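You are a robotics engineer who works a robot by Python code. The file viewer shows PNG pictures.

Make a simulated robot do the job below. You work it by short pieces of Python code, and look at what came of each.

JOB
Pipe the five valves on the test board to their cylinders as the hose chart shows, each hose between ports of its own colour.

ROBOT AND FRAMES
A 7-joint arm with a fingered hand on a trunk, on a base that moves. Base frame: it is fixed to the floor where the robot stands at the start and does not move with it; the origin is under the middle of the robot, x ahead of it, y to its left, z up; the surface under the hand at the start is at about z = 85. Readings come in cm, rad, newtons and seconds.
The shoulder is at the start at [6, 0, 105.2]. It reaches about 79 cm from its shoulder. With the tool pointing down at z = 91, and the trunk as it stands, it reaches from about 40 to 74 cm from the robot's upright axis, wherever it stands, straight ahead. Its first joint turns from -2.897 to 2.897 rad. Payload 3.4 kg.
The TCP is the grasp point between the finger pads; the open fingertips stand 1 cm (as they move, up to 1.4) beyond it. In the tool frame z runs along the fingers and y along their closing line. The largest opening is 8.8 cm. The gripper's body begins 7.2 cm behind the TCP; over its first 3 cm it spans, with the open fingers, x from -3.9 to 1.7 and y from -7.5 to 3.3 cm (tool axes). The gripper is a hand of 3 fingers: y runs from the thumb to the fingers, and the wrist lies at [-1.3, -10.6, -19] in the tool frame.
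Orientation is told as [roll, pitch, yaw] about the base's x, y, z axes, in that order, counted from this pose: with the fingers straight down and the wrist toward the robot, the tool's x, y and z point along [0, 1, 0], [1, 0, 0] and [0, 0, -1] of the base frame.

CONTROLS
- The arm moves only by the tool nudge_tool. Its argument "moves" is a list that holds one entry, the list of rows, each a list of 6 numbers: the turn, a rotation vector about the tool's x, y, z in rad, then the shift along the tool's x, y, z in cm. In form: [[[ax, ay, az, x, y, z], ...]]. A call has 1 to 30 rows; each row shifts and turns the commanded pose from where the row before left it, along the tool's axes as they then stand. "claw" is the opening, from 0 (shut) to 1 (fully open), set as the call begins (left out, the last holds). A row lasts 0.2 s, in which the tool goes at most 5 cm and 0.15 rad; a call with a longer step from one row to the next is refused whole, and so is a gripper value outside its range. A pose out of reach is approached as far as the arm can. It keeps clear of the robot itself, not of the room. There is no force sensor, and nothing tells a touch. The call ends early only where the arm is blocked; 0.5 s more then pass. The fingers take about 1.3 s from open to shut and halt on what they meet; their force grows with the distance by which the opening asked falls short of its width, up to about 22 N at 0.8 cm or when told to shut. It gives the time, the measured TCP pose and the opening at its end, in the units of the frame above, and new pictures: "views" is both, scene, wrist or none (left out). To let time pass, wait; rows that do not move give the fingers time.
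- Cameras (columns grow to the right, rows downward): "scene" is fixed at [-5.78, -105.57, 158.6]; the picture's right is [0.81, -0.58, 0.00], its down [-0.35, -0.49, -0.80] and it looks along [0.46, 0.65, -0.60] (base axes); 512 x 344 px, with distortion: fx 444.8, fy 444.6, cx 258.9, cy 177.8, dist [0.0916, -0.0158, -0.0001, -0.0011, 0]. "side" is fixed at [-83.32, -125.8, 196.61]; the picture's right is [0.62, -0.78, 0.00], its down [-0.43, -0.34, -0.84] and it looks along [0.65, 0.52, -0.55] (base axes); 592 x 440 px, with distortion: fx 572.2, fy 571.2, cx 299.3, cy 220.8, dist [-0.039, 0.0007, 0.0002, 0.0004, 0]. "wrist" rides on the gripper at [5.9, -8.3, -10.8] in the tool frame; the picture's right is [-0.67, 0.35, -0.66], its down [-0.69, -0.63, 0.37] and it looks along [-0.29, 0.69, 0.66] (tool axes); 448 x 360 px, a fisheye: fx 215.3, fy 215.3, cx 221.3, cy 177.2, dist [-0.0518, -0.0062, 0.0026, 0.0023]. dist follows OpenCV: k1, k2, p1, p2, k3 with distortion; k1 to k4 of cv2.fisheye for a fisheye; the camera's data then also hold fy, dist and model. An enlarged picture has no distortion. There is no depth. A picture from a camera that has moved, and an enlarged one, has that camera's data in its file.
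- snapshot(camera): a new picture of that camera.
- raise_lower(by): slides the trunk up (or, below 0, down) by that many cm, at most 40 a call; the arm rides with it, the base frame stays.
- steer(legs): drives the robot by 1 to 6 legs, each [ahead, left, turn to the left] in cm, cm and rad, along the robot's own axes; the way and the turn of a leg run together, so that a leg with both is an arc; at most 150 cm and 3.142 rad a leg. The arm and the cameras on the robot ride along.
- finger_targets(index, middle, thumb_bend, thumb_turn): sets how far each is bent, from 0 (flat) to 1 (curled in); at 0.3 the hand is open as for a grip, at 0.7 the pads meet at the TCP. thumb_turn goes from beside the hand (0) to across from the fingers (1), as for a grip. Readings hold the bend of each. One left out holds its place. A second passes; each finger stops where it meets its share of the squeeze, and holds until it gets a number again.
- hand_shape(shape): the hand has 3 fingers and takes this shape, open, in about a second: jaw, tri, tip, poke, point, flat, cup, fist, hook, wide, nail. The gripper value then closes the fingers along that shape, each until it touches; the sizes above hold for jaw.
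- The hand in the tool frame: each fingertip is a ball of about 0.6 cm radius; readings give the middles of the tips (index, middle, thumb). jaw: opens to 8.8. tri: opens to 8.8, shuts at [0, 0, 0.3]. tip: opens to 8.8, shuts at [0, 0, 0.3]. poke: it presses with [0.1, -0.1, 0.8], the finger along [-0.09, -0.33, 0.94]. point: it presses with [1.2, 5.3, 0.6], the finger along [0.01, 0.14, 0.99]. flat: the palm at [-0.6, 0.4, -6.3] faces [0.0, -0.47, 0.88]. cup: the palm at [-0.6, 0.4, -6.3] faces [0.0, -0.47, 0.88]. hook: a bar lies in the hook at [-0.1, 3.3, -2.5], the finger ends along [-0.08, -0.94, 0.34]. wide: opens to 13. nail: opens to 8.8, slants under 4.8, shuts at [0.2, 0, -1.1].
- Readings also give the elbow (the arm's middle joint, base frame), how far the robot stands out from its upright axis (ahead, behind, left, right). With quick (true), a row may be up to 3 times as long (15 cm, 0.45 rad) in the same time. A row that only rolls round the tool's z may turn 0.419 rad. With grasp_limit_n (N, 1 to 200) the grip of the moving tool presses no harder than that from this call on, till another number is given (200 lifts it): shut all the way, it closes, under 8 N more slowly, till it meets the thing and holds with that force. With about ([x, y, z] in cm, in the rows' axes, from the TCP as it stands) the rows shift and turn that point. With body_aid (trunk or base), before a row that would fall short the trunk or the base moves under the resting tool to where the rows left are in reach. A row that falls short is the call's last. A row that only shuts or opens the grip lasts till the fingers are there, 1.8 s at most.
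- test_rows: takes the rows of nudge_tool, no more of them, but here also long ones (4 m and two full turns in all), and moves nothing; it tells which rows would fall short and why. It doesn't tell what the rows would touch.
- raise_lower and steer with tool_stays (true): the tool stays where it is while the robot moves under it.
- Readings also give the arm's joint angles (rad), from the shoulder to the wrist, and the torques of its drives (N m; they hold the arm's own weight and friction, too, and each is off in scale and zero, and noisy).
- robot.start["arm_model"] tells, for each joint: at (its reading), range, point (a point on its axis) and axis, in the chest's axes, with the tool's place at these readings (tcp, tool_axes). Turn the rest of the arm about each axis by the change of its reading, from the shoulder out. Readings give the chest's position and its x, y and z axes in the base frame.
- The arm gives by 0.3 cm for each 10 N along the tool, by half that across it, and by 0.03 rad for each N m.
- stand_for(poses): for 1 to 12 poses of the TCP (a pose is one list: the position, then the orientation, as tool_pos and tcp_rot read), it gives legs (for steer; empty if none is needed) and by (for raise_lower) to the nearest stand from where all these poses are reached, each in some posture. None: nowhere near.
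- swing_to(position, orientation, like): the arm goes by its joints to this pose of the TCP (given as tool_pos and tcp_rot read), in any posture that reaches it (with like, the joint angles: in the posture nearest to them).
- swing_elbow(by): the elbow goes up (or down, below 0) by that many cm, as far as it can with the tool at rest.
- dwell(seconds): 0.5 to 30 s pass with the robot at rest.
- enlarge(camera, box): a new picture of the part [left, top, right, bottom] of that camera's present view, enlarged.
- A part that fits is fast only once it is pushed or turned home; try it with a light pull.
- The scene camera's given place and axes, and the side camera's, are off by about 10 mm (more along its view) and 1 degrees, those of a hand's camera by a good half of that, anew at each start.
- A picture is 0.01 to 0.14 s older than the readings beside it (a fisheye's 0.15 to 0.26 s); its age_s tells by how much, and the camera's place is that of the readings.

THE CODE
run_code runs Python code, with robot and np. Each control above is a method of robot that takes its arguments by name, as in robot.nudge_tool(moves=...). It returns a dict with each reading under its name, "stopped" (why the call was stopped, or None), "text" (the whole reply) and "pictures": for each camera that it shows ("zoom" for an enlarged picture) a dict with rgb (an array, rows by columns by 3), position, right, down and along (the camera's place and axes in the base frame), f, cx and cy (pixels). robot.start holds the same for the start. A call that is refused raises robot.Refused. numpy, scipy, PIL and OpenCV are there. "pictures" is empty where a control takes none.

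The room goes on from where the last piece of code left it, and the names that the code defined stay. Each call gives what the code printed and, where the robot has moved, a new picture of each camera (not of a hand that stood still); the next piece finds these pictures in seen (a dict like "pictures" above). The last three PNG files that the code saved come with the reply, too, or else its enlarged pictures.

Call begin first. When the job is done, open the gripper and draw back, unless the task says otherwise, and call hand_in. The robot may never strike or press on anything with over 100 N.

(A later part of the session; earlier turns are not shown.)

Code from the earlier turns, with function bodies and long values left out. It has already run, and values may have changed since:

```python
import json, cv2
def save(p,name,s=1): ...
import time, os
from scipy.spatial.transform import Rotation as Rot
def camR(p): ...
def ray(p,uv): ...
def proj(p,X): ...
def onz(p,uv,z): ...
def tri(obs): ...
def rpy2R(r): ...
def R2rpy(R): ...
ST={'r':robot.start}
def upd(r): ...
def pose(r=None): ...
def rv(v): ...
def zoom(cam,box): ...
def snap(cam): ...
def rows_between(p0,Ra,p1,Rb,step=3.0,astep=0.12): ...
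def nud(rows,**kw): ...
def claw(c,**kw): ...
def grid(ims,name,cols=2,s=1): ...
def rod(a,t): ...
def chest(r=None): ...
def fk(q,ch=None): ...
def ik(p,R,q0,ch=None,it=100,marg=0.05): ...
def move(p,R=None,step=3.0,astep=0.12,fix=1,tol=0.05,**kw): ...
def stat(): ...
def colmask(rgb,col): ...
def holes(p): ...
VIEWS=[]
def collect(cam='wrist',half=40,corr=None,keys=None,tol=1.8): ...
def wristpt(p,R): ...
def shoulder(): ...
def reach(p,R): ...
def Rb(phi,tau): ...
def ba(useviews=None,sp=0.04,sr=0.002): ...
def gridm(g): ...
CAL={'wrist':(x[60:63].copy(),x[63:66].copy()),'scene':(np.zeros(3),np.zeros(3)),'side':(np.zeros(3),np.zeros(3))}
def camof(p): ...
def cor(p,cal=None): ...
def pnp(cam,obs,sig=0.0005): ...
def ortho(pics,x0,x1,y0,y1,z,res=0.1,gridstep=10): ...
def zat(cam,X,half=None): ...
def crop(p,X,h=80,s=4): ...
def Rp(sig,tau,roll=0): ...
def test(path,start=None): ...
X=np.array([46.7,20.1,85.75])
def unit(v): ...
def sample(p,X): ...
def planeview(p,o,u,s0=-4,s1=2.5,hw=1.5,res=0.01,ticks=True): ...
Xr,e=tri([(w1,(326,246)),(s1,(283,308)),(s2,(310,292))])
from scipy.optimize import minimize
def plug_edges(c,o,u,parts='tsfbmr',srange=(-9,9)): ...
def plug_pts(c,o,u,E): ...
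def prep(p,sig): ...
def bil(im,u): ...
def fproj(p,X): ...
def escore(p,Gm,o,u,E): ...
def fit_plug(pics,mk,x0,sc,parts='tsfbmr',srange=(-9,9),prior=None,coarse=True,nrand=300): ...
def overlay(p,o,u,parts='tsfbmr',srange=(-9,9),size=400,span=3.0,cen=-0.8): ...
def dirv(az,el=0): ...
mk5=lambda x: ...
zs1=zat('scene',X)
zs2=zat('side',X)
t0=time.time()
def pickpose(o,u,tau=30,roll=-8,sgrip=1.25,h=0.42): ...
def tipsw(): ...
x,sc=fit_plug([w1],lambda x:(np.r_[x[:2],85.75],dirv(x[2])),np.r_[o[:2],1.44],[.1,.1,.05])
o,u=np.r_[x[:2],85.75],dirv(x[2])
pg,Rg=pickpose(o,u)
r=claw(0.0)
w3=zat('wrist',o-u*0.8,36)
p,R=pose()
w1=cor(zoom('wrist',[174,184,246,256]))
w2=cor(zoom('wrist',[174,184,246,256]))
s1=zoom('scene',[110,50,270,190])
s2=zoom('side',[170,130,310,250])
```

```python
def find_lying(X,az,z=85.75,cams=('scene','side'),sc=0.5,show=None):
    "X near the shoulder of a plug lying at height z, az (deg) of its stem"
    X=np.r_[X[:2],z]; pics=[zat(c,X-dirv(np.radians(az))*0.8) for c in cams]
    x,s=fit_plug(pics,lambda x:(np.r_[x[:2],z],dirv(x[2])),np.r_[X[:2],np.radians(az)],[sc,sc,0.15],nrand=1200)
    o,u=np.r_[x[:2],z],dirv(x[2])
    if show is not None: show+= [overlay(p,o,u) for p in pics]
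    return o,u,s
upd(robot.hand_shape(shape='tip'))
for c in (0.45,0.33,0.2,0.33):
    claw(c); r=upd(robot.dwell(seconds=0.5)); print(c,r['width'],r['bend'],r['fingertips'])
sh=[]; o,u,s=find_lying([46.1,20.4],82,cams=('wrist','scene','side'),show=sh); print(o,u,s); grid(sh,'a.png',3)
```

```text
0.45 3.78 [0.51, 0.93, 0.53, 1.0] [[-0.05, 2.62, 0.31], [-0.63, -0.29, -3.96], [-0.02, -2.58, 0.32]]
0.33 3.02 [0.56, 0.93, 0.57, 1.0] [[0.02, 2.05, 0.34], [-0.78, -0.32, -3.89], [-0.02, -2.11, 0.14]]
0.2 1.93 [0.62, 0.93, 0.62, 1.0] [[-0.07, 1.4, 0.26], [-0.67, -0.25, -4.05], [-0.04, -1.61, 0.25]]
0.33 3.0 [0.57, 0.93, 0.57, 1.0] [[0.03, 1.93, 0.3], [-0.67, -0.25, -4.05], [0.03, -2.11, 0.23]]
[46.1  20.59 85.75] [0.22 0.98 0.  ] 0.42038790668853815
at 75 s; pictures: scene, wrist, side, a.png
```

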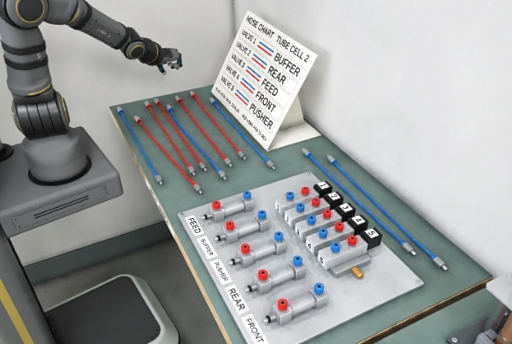

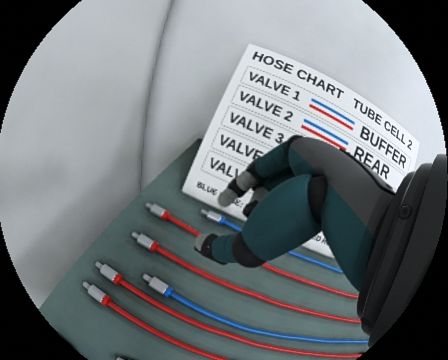

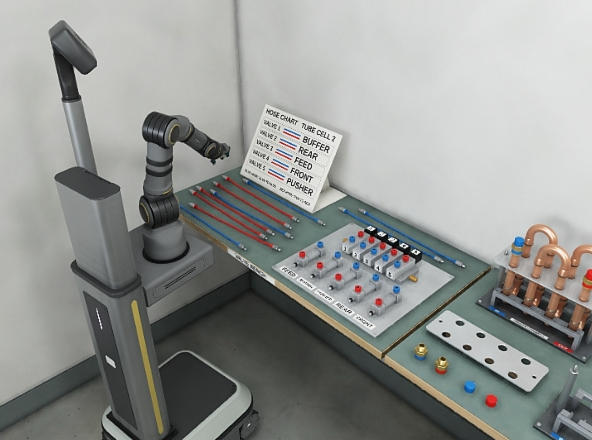

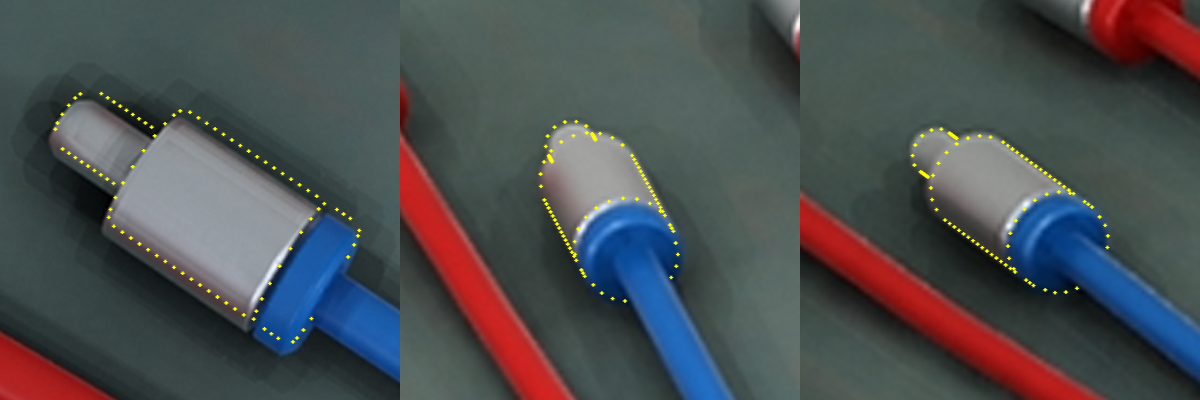

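```python
def pinchpose(o,u,tau=40,sgrip=1.2,dz=0.0,roll=0):
    sig=np.degrees(np.arctan2(u[1],u[0])); R=Rp(sig,tau,roll); R=rv(unit(np.cross(u,[0,0,1]))*np.arcsin(u[2]))@R
    return o-sgrip*u+np.array([0,0,dz])-R@np.array([0.0,0,0.27]),R
def rel(dp,step=0.5,**kw):
    p,R=pose(); dp=np.array(dp,float); return nud(rows_between(p,R,p+dp,R,step),**kw)
pg,Rg=pinchpose(o,u)
move(pg+[0,0,8],Rg,fix=0); upd(robot.dwell(seconds=0.5)); w1=zat('wrist',o-u*0.8)
move(pg+[0,0,1.0],Rg,step=1.5); upd(robot.dwell(seconds=0.5)); w2=zat('wrist',o-u*0.8); stat()
x,sc=fit_plug([w1,w2],lambda x:(x[:3],dirv(x[3])),np.r_[o,np.arctan2(u[1],u[0])],[.15,.15,.15,.05]); print(x,sc)
o,u=x[:3],dirv(x[3]); pg,Rg=pinchpose(o,u); print(pg)
move(pg+[0,0,0.5],Rg,step=0.5); stat()
for k in range(7):
    r=rel([0,0,-0.1]); print(r['tool_pos'],r['tcp_rot'],tipsw()[[0,2],2],r['joint torques'])
w3=zat('wrist',o-u*0.8)
grid([overlay(w1,o,u),overlay(w2,o,u),overlay(w3,o,u)],'a.png',3)
```

```text
t 79.1 p [45.77, 19.19, 86.75] rot [0.703, 0.001, -0.22] w 3.0 q [0.611, 0.635, 0.937, 2.368, 0.209, -0.525, 0.22] el [21.56, -7.51, 124.86] base [0.24, -0.18, -0.001] tr [-52.5, 6.5]
[45.7  20.59 86.32  1.36] 0.3673757291519845
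[45.41 19.25 86.52]
t 80.3 p [45.36, 19.22, 86.98] rot [0.694, 0.004, -0.211] w 3.0 q [0.616, 0.614, 0.944, 2.381, 0.216, -0.511, 0.22] el [21.19, -7.41, 125.49] base [0.24, -0.18, -0.001] tr [-52.5, 6.5]
[45.35, 19.22, 86.97] [0.694, 0.004, -0.211] [86.75 86.82] [0.34, -6.83, 2.84, -2.96, -0.2, -0.43, -0.03]
[45.08, 19.26, 86.95] [0.694, 0.004, -0.211] [86.73 86.8 ] [-0.1, -6.46, 2.55, -3.06, -0.21, -0.51, -0.07]
[45.31, 19.39, 86.81] [0.694, 0.004, -0.211] [86.59 86.66] [-0.05, -6.54, 2.6, -2.98, -0.27, -0.5, -0.06]
[45.31, 19.4, 86.81] [0.694, 0.004, -0.211] [86.59 86.66] [-0.15, -6.38, 2.54, -2.78, -0.08, -0.5, -0.08]
[45.41, 19.21, 86.49] [0.694, 0.004, -0.211] [86.27 86.34] [0.11, -6.52, 2.62, -3.19, -0.29, -0.48, -0.05]
[45.26, 19.19, 86.44] [0.694, 0.002, -0.211] [86.22 86.29] [0.06, -6.37, 2.67, -2.8, -0.26, -0.42, -0.06]
[45.26, 19.27, 86.32] [0.694, 0.004, -0.211] [86.1  86.17] [0.39, -6.43, 2.53, -2.89, -0.3, -0.36, -0.09]
at 84 s; pictures: scene, wrist, side, a.png
```

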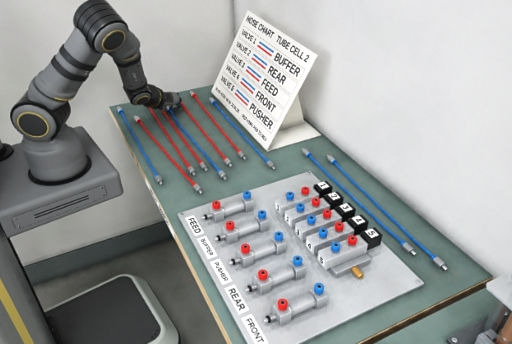

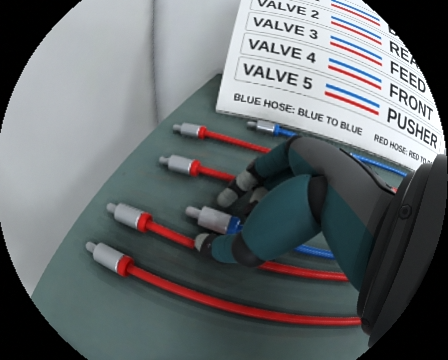

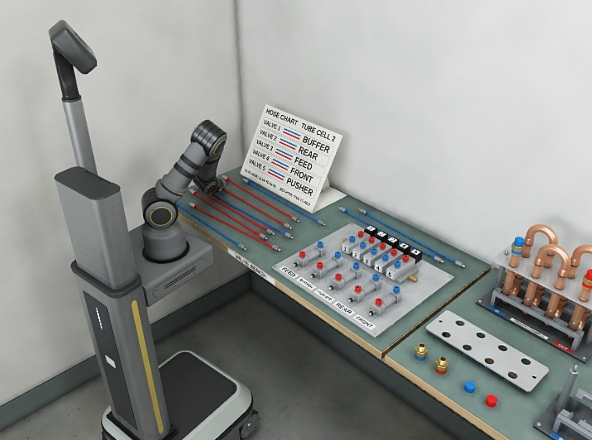

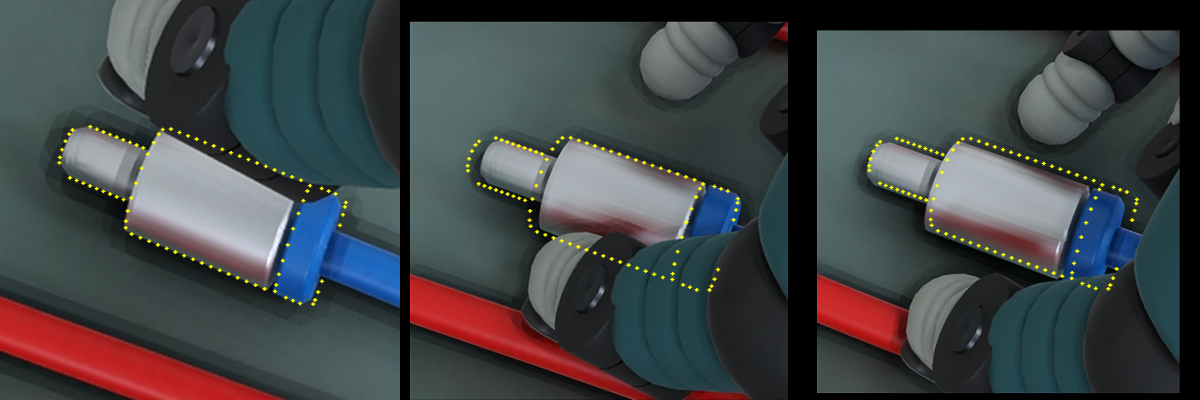

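```python
def gray(p): return cv2.cvtColor(p['rgb'],cv2.COLOR_RGB2GRAY).astype(np.float32)
HBOX=[174,184,246,256]
ref=cor(zoom('wrist',HBOX)); c=proj(ref,o+0.2*u).astype(int); T=gray(ref)[c[1]-45:c[1]+45,c[0]-60:c[0]+60]
def shift(p):
    m=cv2.matchTemplate(gray(p),T,cv2.TM_CCOEFF_NORMED); j,i=np.unravel_index(m.argmax(),m.shape)
    sx=(m[j,i-1]-m[j,i+1])/(2*(m[j,i-1]-2*m[j,i]+m[j,i+1])); sy=(m[j-1,i]-m[j+1,i])/(2*(m[j-1,i]-2*m[j,i]+m[j+1,i]))
    return np.array([i+sx+60,j+sy+45])
Xref=onz(ref,c,85.75); cum=np.zeros(3); k=15/ref['f']*10
for d in [(0,0,.1),(0,0,.1),(0,0,.1),(0,.1,0),(0,.1,0),(0,-.1,0),(0,-.1,0),(0,0,-.1),(0,0,-.1),(0,0,-.1)]:
    rel(d); cum+=d; upd(robot.dwell(seconds=0.5)); q=cor(zoom('wrist',HBOX))
    print(cum,'seen',(shift(q)-c)*k,'cmd',(proj(ref,Xref-cum)-c)*k,'read',(proj(q,Xref)-c)*k,ST['r']['tool_pos'],ST['r']['tcp_rot'])
save(q,'a.png')
```

```text
[0.  0.  0.1] seen [0.15 0.51] cmd [0.   0.58] read [-1.96  1.03] [45.2, 19.18, 86.49] [0.694, 0.004, -0.211]
[0.  0.  0.2] seen [0.79 0.77] cmd [0.   1.15] read [0.01 0.28] [45.29, 19.22, 86.51] [0.694, 0.004, -0.211]
[0.  0.  0.3] seen [0.65 1.21] cmd [0.   1.72] read [-0.97  1.59] [45.23, 19.22, 86.55] [0.694, 0.004, -0.211]
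[0.  0.1 0.3] seen [0.57 1.21] cmd [0.94 1.87] read [-1.08  1.59] [45.23, 19.22, 86.55] [0.694, 0.004, -0.211]
[0.  0.2 0.3] seen [2.18 1.69] cmd [1.87 2.02] read [0.35 1.05] [45.31, 19.37, 86.75] [0.694, 0.004, -0.211]
[0.  0.1 0.3] seen [1.26 1.32] cmd [0.94 1.87] read [0.69 1.23] [45.22, 19.4, 86.69] [0.694, 0.004, -0.211]
[0.  0.  0.3] seen [0.37 0.96] cmd [0.   1.72] read [-2.39  0.21] [45.18, 19.03, 86.65] [0.694, 0.004, -0.211]
[0.  0.  0.2] seen [0.13 1.19] cmd [0.   1.15] read [-2.13 -0.48] [45.33, 19.16, 86.72] [0.694, 0.004, -0.211]
[0.  0.  0.1] seen [-0.16  0.85] cmd [0.   0.58] read [-2.06 -0.29] [45.41, 19.2, 86.52] [0.694, 0.004, -0.211]
[0. 0. 0.] seen [0.18 0.5 ] cmd [ 0. -0.] read [-1.86 -0.59] [45.38, 19.22, 86.5] [0.694, 0.004, -0.211]
at 95 s; pictures: scene, wrist, side, a.png
```

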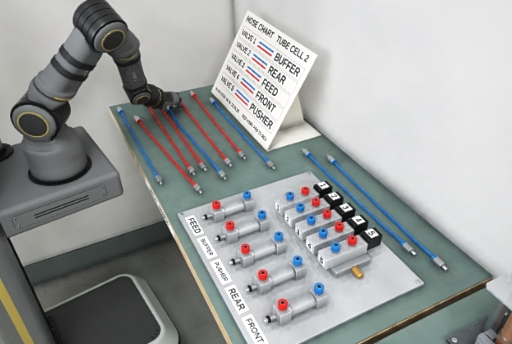

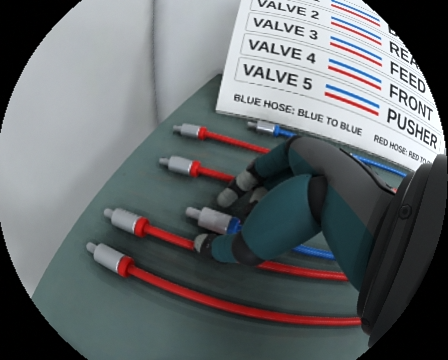

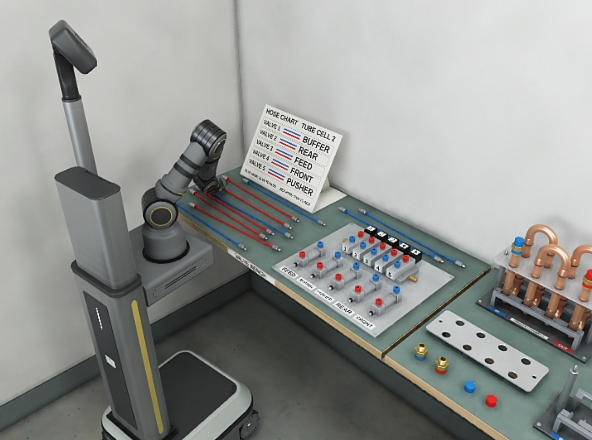

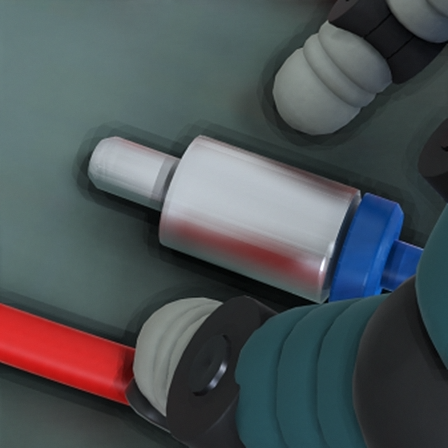

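```python
CMD={'p':np.array([45.30,19.22,86.43]),'R':pose()[1]}; ERR=[]
def nud(rows,**kw):
    r=robot.nudge_tool(moves=[rows],**kw); upd(r)
    p,R=CMD['p'].copy(),CMD['R'].copy()
    for w in rows: p=p+R@np.array(w[3:]); R=R@rv(w[:3])
    CMD['p'],CMD['R']=p,R
    pm,Rm=pose(); ea=Rot.from_matrix(Rm@R.T).as_rotvec(); ERR.append(np.r_[pm-p,ea])
    r['bad']=False
    if r['stopped'] or np.linalg.norm(pm-p)>1.0 or np.linalg.norm(ea)>0.06:
        print('OFF/STOPPED:',r['stopped'],pm-p,ea,[l for l in r['text'].split('\n') if ':' not in l or 'short' in l]); r['bad']=True; resync()
    return r
def resync(): CMD['p'],CMD['R']=pose(); ERR.clear()
def move(p,R=None,step=3.0,astep=0.12,**kw):
    R=CMD['R'] if R is None else R; rows=rows_between(CMD['p'],CMD['R'],np.array(p,float),R,step,astep)
    for i in range(0,len(rows),30):
        r=nud(rows[i:i+30],**kw)
        if r['bad']: break
    return r
def rel(dp,step=0.5,**kw): return move(CMD['p']+np.array(dp,float),None,step,**kw)
def wait(s=0.5): return upd(robot.dwell(seconds=s))
claw(0.27); rel([0.25,0,0]); wait()
ref=cor(zoom('wrist',HBOX)); cum=np.zeros(3); c=shift(ref); Xref=onz(ref,c,85.75)
for i in range(9):
    d=np.array([0,0,-0.1]); rel(d); cum+=d; wait(); q=cor(zoom('wrist',HBOX))
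    print(CMD['p'],'seen',(shift(q)-c)*k,'cmd',(proj(ref,Xref-cum)-c)*k,ST['r']['tool_pos'],ST['r']['tcp_rot'],tipsw()[[0,2],2])
save(q,'a.png')
```

```text
[45.55 19.22 86.33] seen [ 0.08 -0.75] cmd [-0.   -0.58] [45.61, 19.23, 86.41] [0.694, 0.004, -0.211] [86.14 86.23]
[45.55 19.22 86.23] seen [-0.24 -0.96] cmd [-0.01 -1.16] [45.62, 19.19, 86.37] [0.695, 0.006, -0.21] [86.1  86.32]
[45.55 19.22 86.13] seen [-0.49 -1.07] cmd [-0.01 -1.75] [45.51, 19.19, 86.35] [0.695, 0.006, -0.208] [86.08 86.23]
[45.55 19.22 86.03] seen [ 0.05 -1.36] cmd [-0.01 -2.34] [45.56, 19.17, 86.3] [0.695, 0.006, -0.208] [86.03 86.08]
[45.55 19.22 85.93] seen [-0.68 -1.67] cmd [-0.02 -2.94] [45.55, 19.22, 86.22] [0.698, 0.007, -0.209] [85.95 86.11]
[45.55 19.22 85.83] seen [-0.46 -1.64] cmd [-0.02 -3.54] [45.58, 19.19, 86.21] [0.698, 0.004, -0.209] [85.94 86.08]
[45.55 19.22 85.73] seen [-1.1 -1.8] cmd [-0.02 -4.15] [45.44, 19.04, 86.31] [0.699, 0.007, -0.209] [86.04 86.26]
[45.55 19.22 85.63] seen [-0.91 -2.32] cmd [-0.03 -4.76] [45.41, 19.04, 86.29] [0.699, 0.007, -0.209] [86.02 86.24]
[45.55 19.22 85.53] seen [-1.03 -1.91] cmd [-0.03 -5.38] [45.59, 19.03, 86.16] [0.701, 0.006, -0.208] [85.89 85.95]
at 106 s; pictures: scene, wrist, side, a.png
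```

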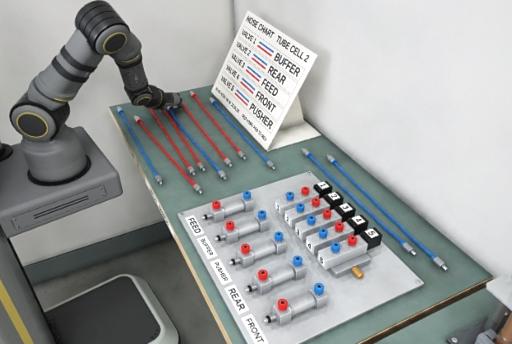

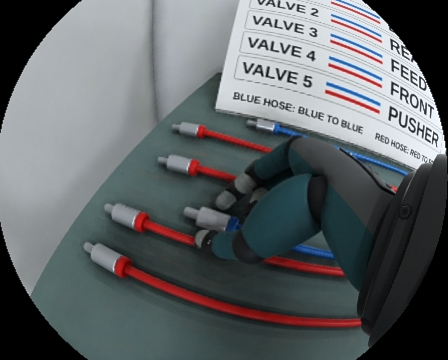

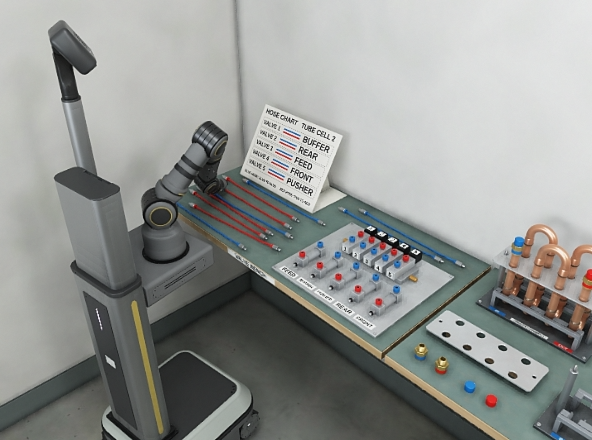

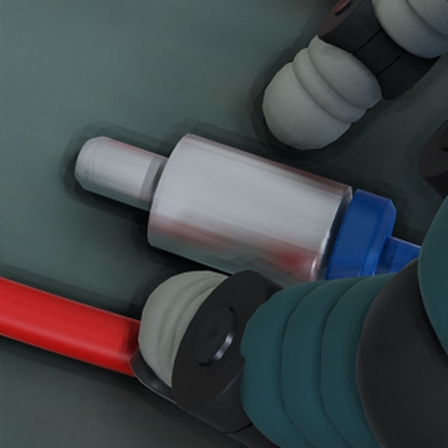

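```python
move([45.55,19.22,86.5],step=0.4); rel(np.array([0.97,-0.22,0])*1.1,step=0.3); wait()
ref=cor(zoom('wrist',HBOX)); 
c0=np.array([30,300]); 
for i in range(9):
    rel([0,0,-0.1]); wait(); print(CMD['p'],ST['r']['tool_pos'],ST['r']['tcp_rot'],tipsw()[[0,2],2],ST['r']['joint torques'])
q=cor(zoom('wrist',HBOX)); s1=crop(zat('scene',CMD['p']),CMD['p'],112,2)
grid([ref,q,s1],'a.png',3)
```

```text
[46.62 18.98 86.4 ] [46.68, 19.05, 86.34] [0.697, 0.001, -0.209] [86.08 86.13] [0.49, -7.22, 3.25, -2.03, -0.23, -0.12, -0.04]
[46.62 18.98 86.3 ] [46.66, 19.06, 86.29] [0.697, 0.001, -0.209] [86.03 86.1 ] [-0.64, -6.16, 2.44, -1.87, -0.14, -0.16, -0.14]
[46.62 18.98 86.2 ] [46.66, 19.0, 86.35] [0.699, 0.0, -0.21] [86.09 86.12] [0.15, -6.37, 2.43, -0.83, -0.13, 0.28, -0.16]
[46.62 18.98 86.1 ] [46.57, 18.97, 86.26] [0.699, 0.002, -0.21] [86.   86.11] [-0.61, -5.22, 1.14, -0.45, 0.09, 0.28, -0.27]
[46.62 18.98 86.  ] [46.58, 18.98, 86.21] [0.699, 0.002, -0.21] [85.95 86.15] [-0.09, -5.23, 0.36, 0.29, 0.16, 0.5, -0.36]
[46.62 18.98 85.9 ] [46.63, 19.08, 86.27] [0.699, 0.002, -0.21] [86.01 86.18] [0.03, -5.17, -0.06, 0.61, 0.25, 0.64, -0.39]
[46.62 18.98 85.8 ] [46.61, 19.04, 86.22] [0.699, 0.004, -0.21] [85.95 86.14] [-0.08, -4.04, -0.95, 1.57, 0.34, 0.97, -0.49]
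[46.62 18.98 85.7 ] [46.45, 18.98, 86.12] [0.699, 0.004, -0.21] [85.85 86.04] [-0.45, -3.37, -1.49, 2.1, 0.4, 1.1, -0.55]
[46.62 18.98 85.6 ] [46.5, 19.0, 86.09] [0.699, 0.004, -0.21] [85.82 86.03] [-0.49, -2.76, -2.41, 2.28, 0.52, 1.17, -0.62]
at 120 s; pictures: scene, wrist, side, a.png
```

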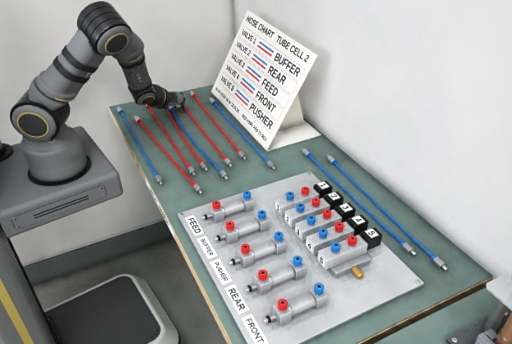

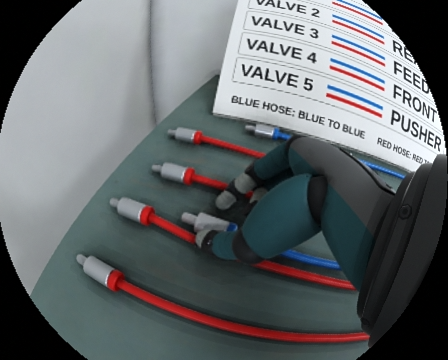

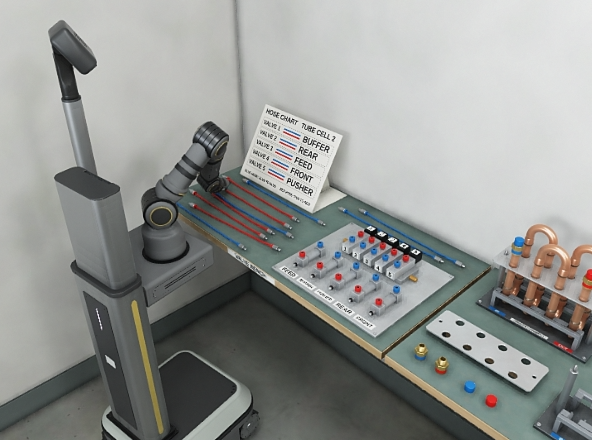

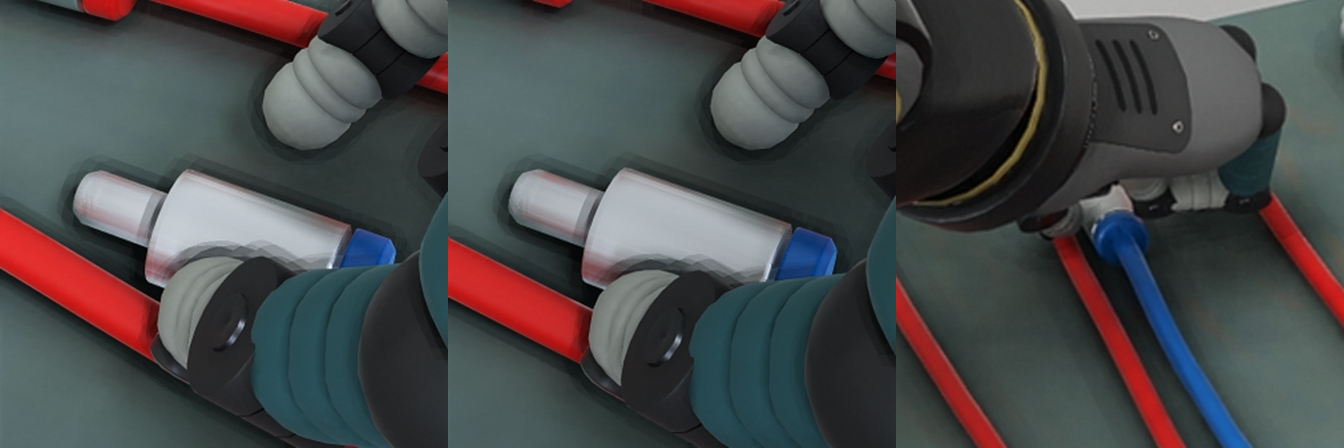

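```python
def force(r=None,ref=None):
    "contact force estimate at the TCP from the change of the joint torques"
    r=r or ST['r']; pp,RR,pts,ax=fk(r['joint angles']); J=np.cross(ax,pp-pts)/100
    dt=np.array(r['joint torques'])-np.array(ref['joint torques']); w=1/np.array([.5,.6,.5,.4,.15,.15,.06])
    return -np.linalg.lstsq(J*w[:,None],dt*w,rcond=None)[0]
r0=ST['r']; rel([0,0,1.5]); print('force was',force(r0,ST['r'])); rel([0,0,6],step=2)
sh=[]; o,u,s=find_lying([51.4,24.6],80,show=sh); print(o,u,s)
pg,Rg=pinchpose(o,u); move(pg+[0,0,7],Rg); move(pg+[0,0,0.8],Rg,step=1.5); wait(); stat(); print(np.mean(ERR[-4:],0))
def wz(X,half=36):
    "wrist zoom, with the camera's place taken from the commanded pose"
    q=zat('wrist',X,half); pm,Rm=pose(); q['position']=q['position']+(CMD['p']+np.mean(ERR[-6:],0)[:3]-pm); return q
w2=wz(o-u*0.8)
x,sc=fit_plug([w2],lambda x:(np.r_[x[:2],85.75],dirv(x[2])),np.r_[o[:2],np.arctan2(u[1],u[0])],[.2,.2,.05]); print(x,sc)
o,u=np.r_[x[:2],85.75],dirv(x[2]); pg,Rg=pinchpose(o,u); print(pg); sh.append(overlay(w2,o,u))
move(pg+[0,0,0.4],Rg,step=0.5); r0=ST['r']
for i in range(9):
    rel([0,0,-0.1]); wait(); F=force(ST['r'],r0); print(CMD['p'],ST['r']['tool_pos'],tipsw()[[0,2],2],F)
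    if F[2]>5: break
sh.append(overlay(wz(o-u*0.8),o,u)); grid(sh,'a.png',4)
```

```text
force was [-1.4  -0.   20.58]
[51.41 24.55 85.75] [0.14 0.99 0.  ] 0.4334850595764988
t 125.6 p [51.19, 23.22, 86.69] rot [0.702, -0.004, -0.139] w 2.29 q [0.384, 0.74, 0.798, 2.075, 0.234, -0.375, 0.154] el [25.04, -5.11, 123.31] base [0.24, -0.18, -0.001] tr [-52.5, 6.5]
[-0.   0.1 -0.   0.  -0.   0. ]
[51.32 24.65  1.44] 0.4510125225401946
[51.14 23.28 85.96]
[51.14 23.28 86.26] [51.13, 23.43, 86.14] [85.89 85.89] [ 0.65  0.58 -0.51]
[51.14 23.28 86.16] [51.18, 23.33, 85.97] [85.72 85.72] [ 0.67  0.59 -0.61]
[51.14 23.28 86.06] [51.17, 23.38, 85.93] [85.68 85.68] [-1.6  -1.33  1.91]
[51.14 23.28 85.96] [51.06, 23.5, 85.92] [85.67 85.65] [0.95 0.15 1.92]
[51.14 23.28 85.86] [51.08, 23.54, 85.94] [85.7  85.78] [1.44 1.66 4.25]
[51.14 23.28 85.76] [51.08, 23.44, 85.92] [85.79 85.92] [2.52 2.65 1.93]
[51.14 23.28 85.66] [51.08, 23.41, 86.02] [85.77 85.77] [ 2.45  2.65 10.4 ]
at 134 s; pictures: scene, wrist, side, a.png
```

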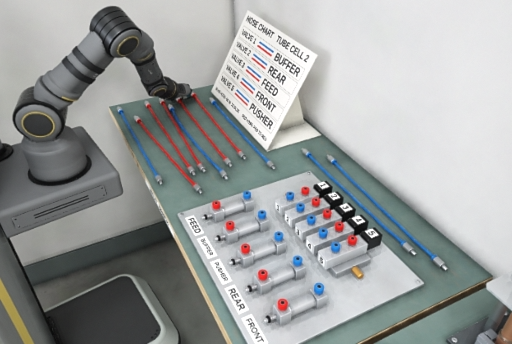

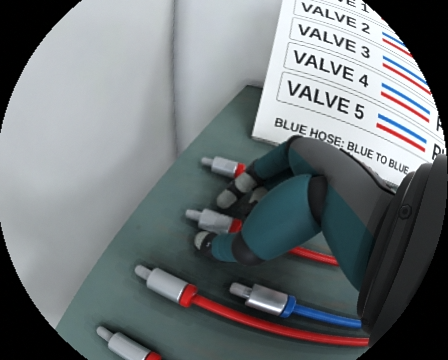

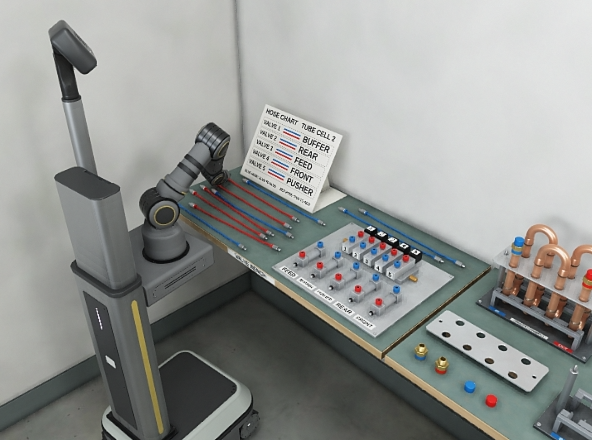

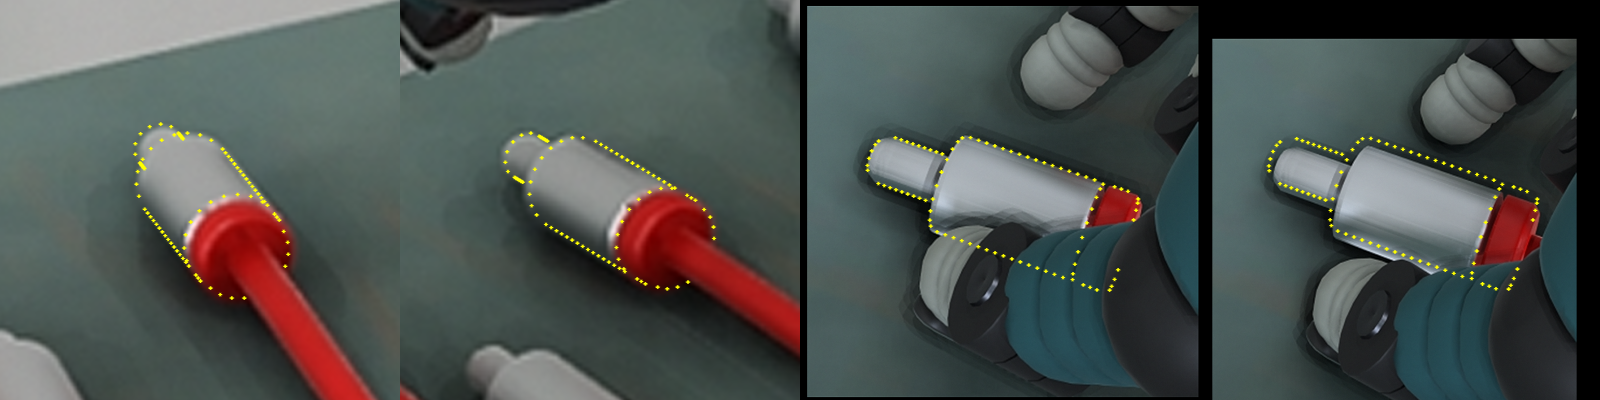

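```python
move(np.r_[CMD['p'][:2],86.05],step=0.3)
def fing(): r=ST['r']; print('w',r['width'],r['bend'],r['fingertips'])
def hz(): return cor(zoom('wrist',HBOX))
def inhand(q,x0=None,parts='tsfb',srange=(-9,9),ycon=0.0,coarse=True):
    "plug in the tool frame from one wrist zoom; x = tip-side shoulder (3), tau, psi"
    pm,Rm=pose(); t=dict(q); t.pop('_R',None); Rc=camR(q)
    t['position']=CT['pos']; t['right'],t['down'],t['along']=CT['R']
    def mk(x):
        uu=np.array([np.cos(x[3])*np.cos(x[4]),np.sin(x[4]),np.sin(x[3])*np.cos(x[4])]); return x[:3],uu
    def prior(x):
        oo,uu=mk(x); c=oo+uu*((np.array([0,0,0.27])-oo)@uu); return ((c[1]-ycon)/0.15)**2*0.5+(x[4]/0.08)**2*0.5
    x,s=fit_plug([t],mk,x0,[.2,.05,.2,.2,.02],parts,srange,prior,coarse); oo,uu=mk(x)
    return x,oo,uu,s,overlay(t,oo,uu,parts,srange,size=448,span=2.4)
# camera in the tool frame: mean over all views, plus the calibration
cp=[];cr=[]
for v in VIEWS:
    if v['cam']=='wrist':
        pm,Rm=pose(v['r']); cp.append(Rm.T@(v['pos']-pm)); cr.append(v['R']@Rm)
print(np.mean(cp,0),np.std(cp,0),np.std(cr,0).max())
Rc=Rot.from_matrix(cr).mean().as_matrix(); CT={'pos':np.mean(cp,0)+Rc.T@CAL['wrist'][0],'R':rv(CAL['wrist'][1])@Rc}; print(CT)
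claw(0.0); wait(); fing(); ims=[]
xh=np.array([0.92,0,1.04,np.radians(40),0])
xh,oo,uu,s,im=inhand(hz(),xh); ims.append(im); print(xh,np.degrees(xh[3:]),s)
rel([0,0,3],step=0.8); wait(); fing()
xh,oo,uu,s,im=inhand(hz(),xh); ims.append(im); print(xh,np.degrees(xh[3:]),s)
if ST['r']['width']>0.8:
    rel([0,-1.5,8],step=1.5); wait(2); fing()
    xh,oo,uu,s,im=inhand(hz(),xh); ims.append(im); print(xh,np.degrees(xh[3:]),s)
grid(ims,'a.png',3); grid([zoom('scene',[130,50,280,180]),zoom('side',[170,130,310,250])],'b.png')
```

```text
[  5.96  -8.29 -10.89] [0.12 0.03 0.06] 0.0011577543165408682
{'pos': array([  6.01,  -8.12, -10.87]), 'R': array([[-0.68,  0.35, -0.65],
       [-0.68, -0.63,  0.37],
       [-0.28,  0.69,  0.66]])}
w 1.18 [0.67, 0.99, 0.64, 1.0] [[0.08, 1.0, 0.34], [-0.68, -0.29, -4.69], [-0.01, -1.22, 0.26]]
[ 0.71  0.07  0.85  0.7  -0.01] [40.29 -0.36] 0.4737167291163657
w 1.18 [0.67, 1.0, 0.64, 1.0] [[0.08, 1.0, 0.34], [-0.69, -0.18, -4.87], [-0.01, -1.22, 0.26]]
[ 0.74  0.06  0.81  0.65 -0.01] [37.5  -0.53] 0.3481131328472573
w 1.18 [0.67, 1.0, 0.64, 1.0] [[0.08, 1.0, 0.34], [-0.69, -0.18, -4.87], [-0.01, -1.22, 0.26]]
[ 0.76  0.1   0.82  0.57 -0.  ] [32.53 -0.11] 0.35971841815425315
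at 143 s; pictures: scene, wrist, side, a.png, b.png
```

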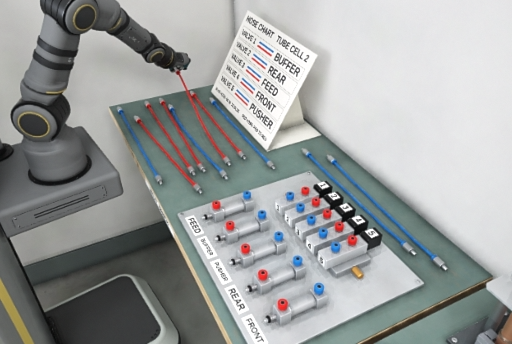

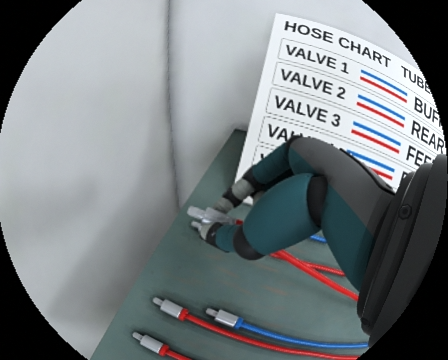

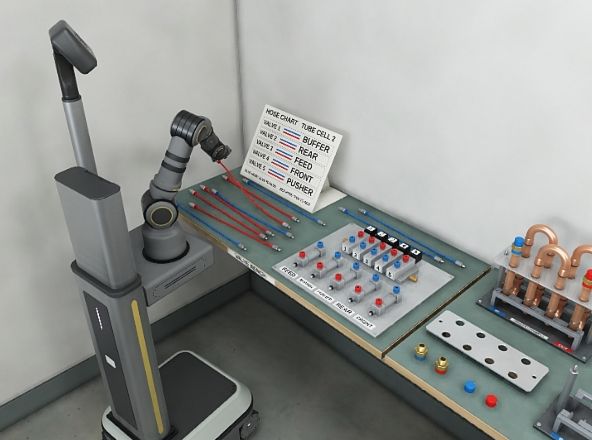

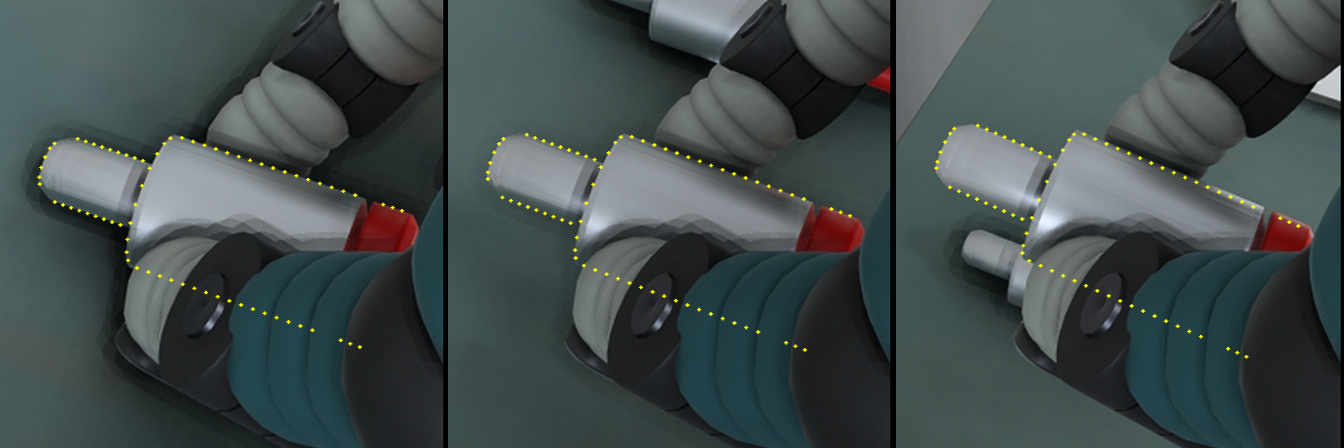

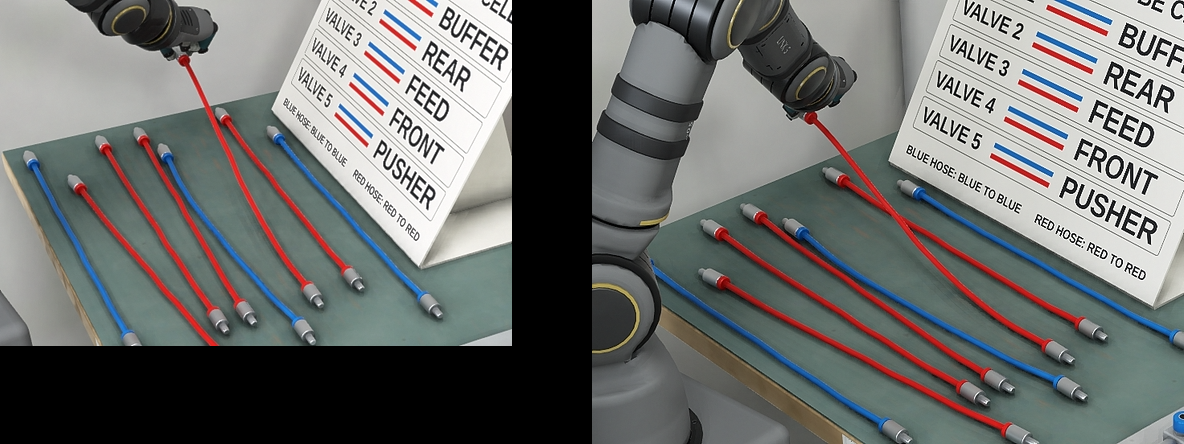

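```python
def trace_hose(col,x0,x1,cams=('scene','side')): pass
wait(5); ims=[]
xh,oo,uu,s,im=inhand(hz(),xh); ims.append(im); print('after 5 s',xh,np.degrees(xh[3:]),s)
Rstart=CMD['R'].copy(); pstart=CMD['p'].copy()
for a in (20,45):
    move(pstart+[0,-a/15,0],Rstart@rv([0,np.radians(a),0]),astep=0.1); wait(); 
    xh,oo,uu,s,im=inhand(hz(),xh); ims.append(im); print(a,xh,np.degrees(xh[3:]),s,'world',CMD['R']@uu); stat()
grid(ims,'a.png',3); grid([zoom('scene',[130,50,280,180]),zoom('side',[170,130,310,250])],'b.png')
```

```text
after 5 s [0.79 0.1  0.85 0.55 0.03] [31.26  1.54] 0.35665648069732725
20 [0.8  0.1  0.87 0.57 0.03] [32.61  1.54] 0.2449573718007779 world [0.14 0.88 0.46]
t 149.8 p [51.03, 20.49, 97.1] rot [1.055, -0.008, -0.134] w 1.09 q [0.991, 0.944, 1.311, 2.187, -0.009, -0.276, 0.225] el [20.97, -16.25, 119.95] base [0.24, -0.18, -0.001] tr [-52.5, 6.5]
45 [0.7  0.03 0.74 0.61 0.03] [35.19  1.8 ] 0.23365721387628982 world [0.12 0.64 0.76]
t 151.8 p [51.04, 18.93, 97.13] rot [1.485, -0.007, -0.131] w 1.09 q [1.196, 1.707, 1.36, 2.169, -0.379, -0.213, 0.105] el [18.53, -22.69, 101.01] base [0.24, -0.18, -0.001] tr [-52.5, 6.5]
at 152 s; pictures: scene, wrist, side, a.png, b.png
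```

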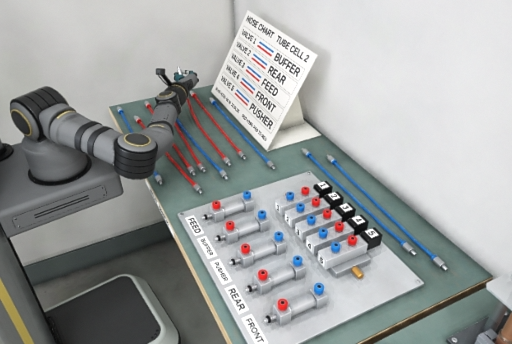

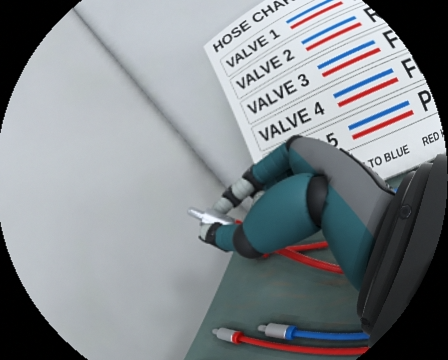

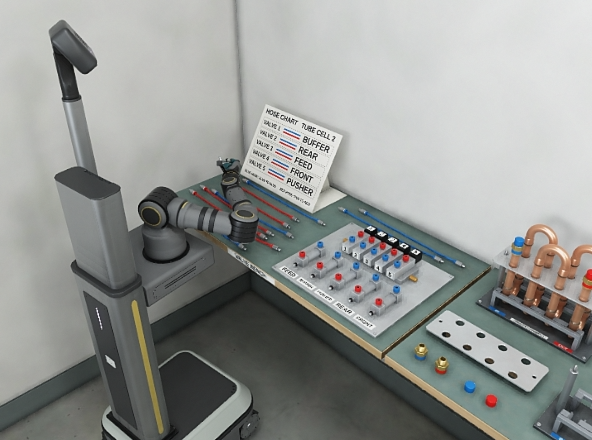

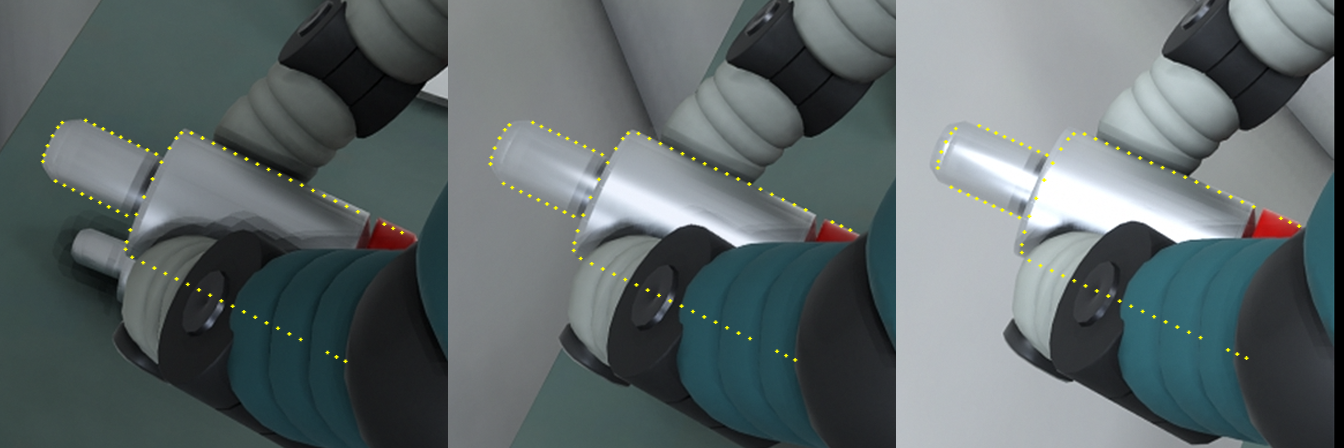

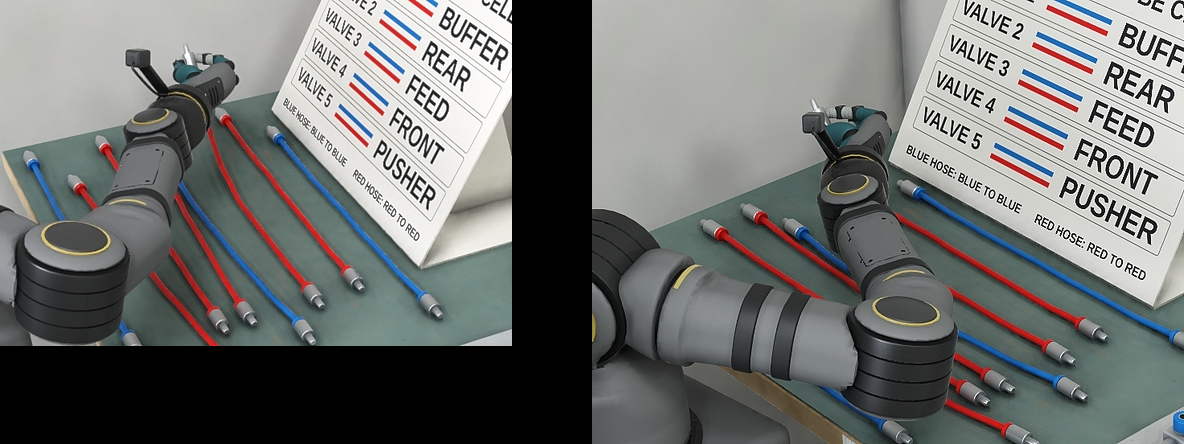

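```python
_move=move
def move(p,R=None,step=3.0,astep=0.12,**kw):
    R=CMD['R'] if R is None else R; p=np.array(p,float); w=Rot.from_matrix(CMD['R'].T@R).as_rotvec()
    for t in np.linspace(0.1,1,10):
        pp=CMD['p']+(p-CMD['p'])*t; RR=CMD['R']@rv(w*t); wp=wristpt(pp,RR); cp=pp+RR@CT['pos']
        assert wp[2]>94 and cp[2]>88 and pp[2]>85.4, ('too low',t,wp,cp)
    return _move(p,R,step,astep,**kw)
ims=[]
for a in (0,-30,-60,-90):
    move(pstart+[0,a/15,0],Rstart@rv([0,np.radians(a),0]),astep=0.1); wait(); 
    xh,oo,uu,s,im=inhand(hz(),xh); ims.append(im); print(a,xh,np.degrees(xh[3:]),s,'world',CMD['R']@uu); stat()
grid(ims,'a.png',4); grid([zoom('scene',[130,30,280,180]),zoom('side',[170,110,310,250])],'b.png')
```

```text
0 [ 0.56 -0.04  1.13  0.49  0.01] [27.85  0.37] 0.16939650041578952 world [0.14 0.97 0.21]
t 154.5 p [51.03, 21.92, 97.11] rot [0.704, -0.004, -0.132] w 0.0 q [0.592, 0.401, 0.983, 2.098, 0.356, -0.082, 0.199] el [17.41, -4.18, 128.64] base [0.24, -0.18, -0.001] tr [-52.5, 6.5]
-30 [-0.21 -0.03  1.25  0.57  0.06] [32.59  3.44] 0.24675014648539714 world [ 0.18  0.91 -0.38]
t 156.9 p [51.0, 19.99, 96.92] rot [0.178, -0.007, -0.132] w 0.0 q [-0.941, 0.29, -0.539, 1.899, -0.22, 0.363, 0.84] el [13.43, 7.25, 129.44] base [0.24, -0.18, -0.001] tr [-52.5, 6.5]
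-60 [-0.55 -0.03  1.01  0.45  0.02] [25.87  0.98] 0.26607812689152827 world [ 0.11  0.69 -0.72]
t 159.0 p [50.93, 17.97, 96.87] rot [-0.346, -0.005, -0.13] w 0.0 q [-1.117, 0.51, -0.644, 1.651, -0.497, 0.799, 0.906] el [14.65, 12.86, 126.37] base [0.24, -0.18, -0.001] tr [-52.5, 6.5]
-90 [-0.89  0.    1.02  0.55  0.01] [31.76  0.42] 0.3062808479773009 world [ 0.03  0.14 -0.99]
t 161.2 p [50.94, 15.99, 97.05] rot [-0.864, -0.006, -0.129] w 0.0 q [-1.154, 0.789, -0.66, 1.428, -0.648, 1.134, 0.789] el [16.3, 17.41, 121.83] base [0.24, -0.18, -0.001] tr [-52.5, 6.5]
at 161 s; pictures: scene, wrist, side, a.png, b.png
```

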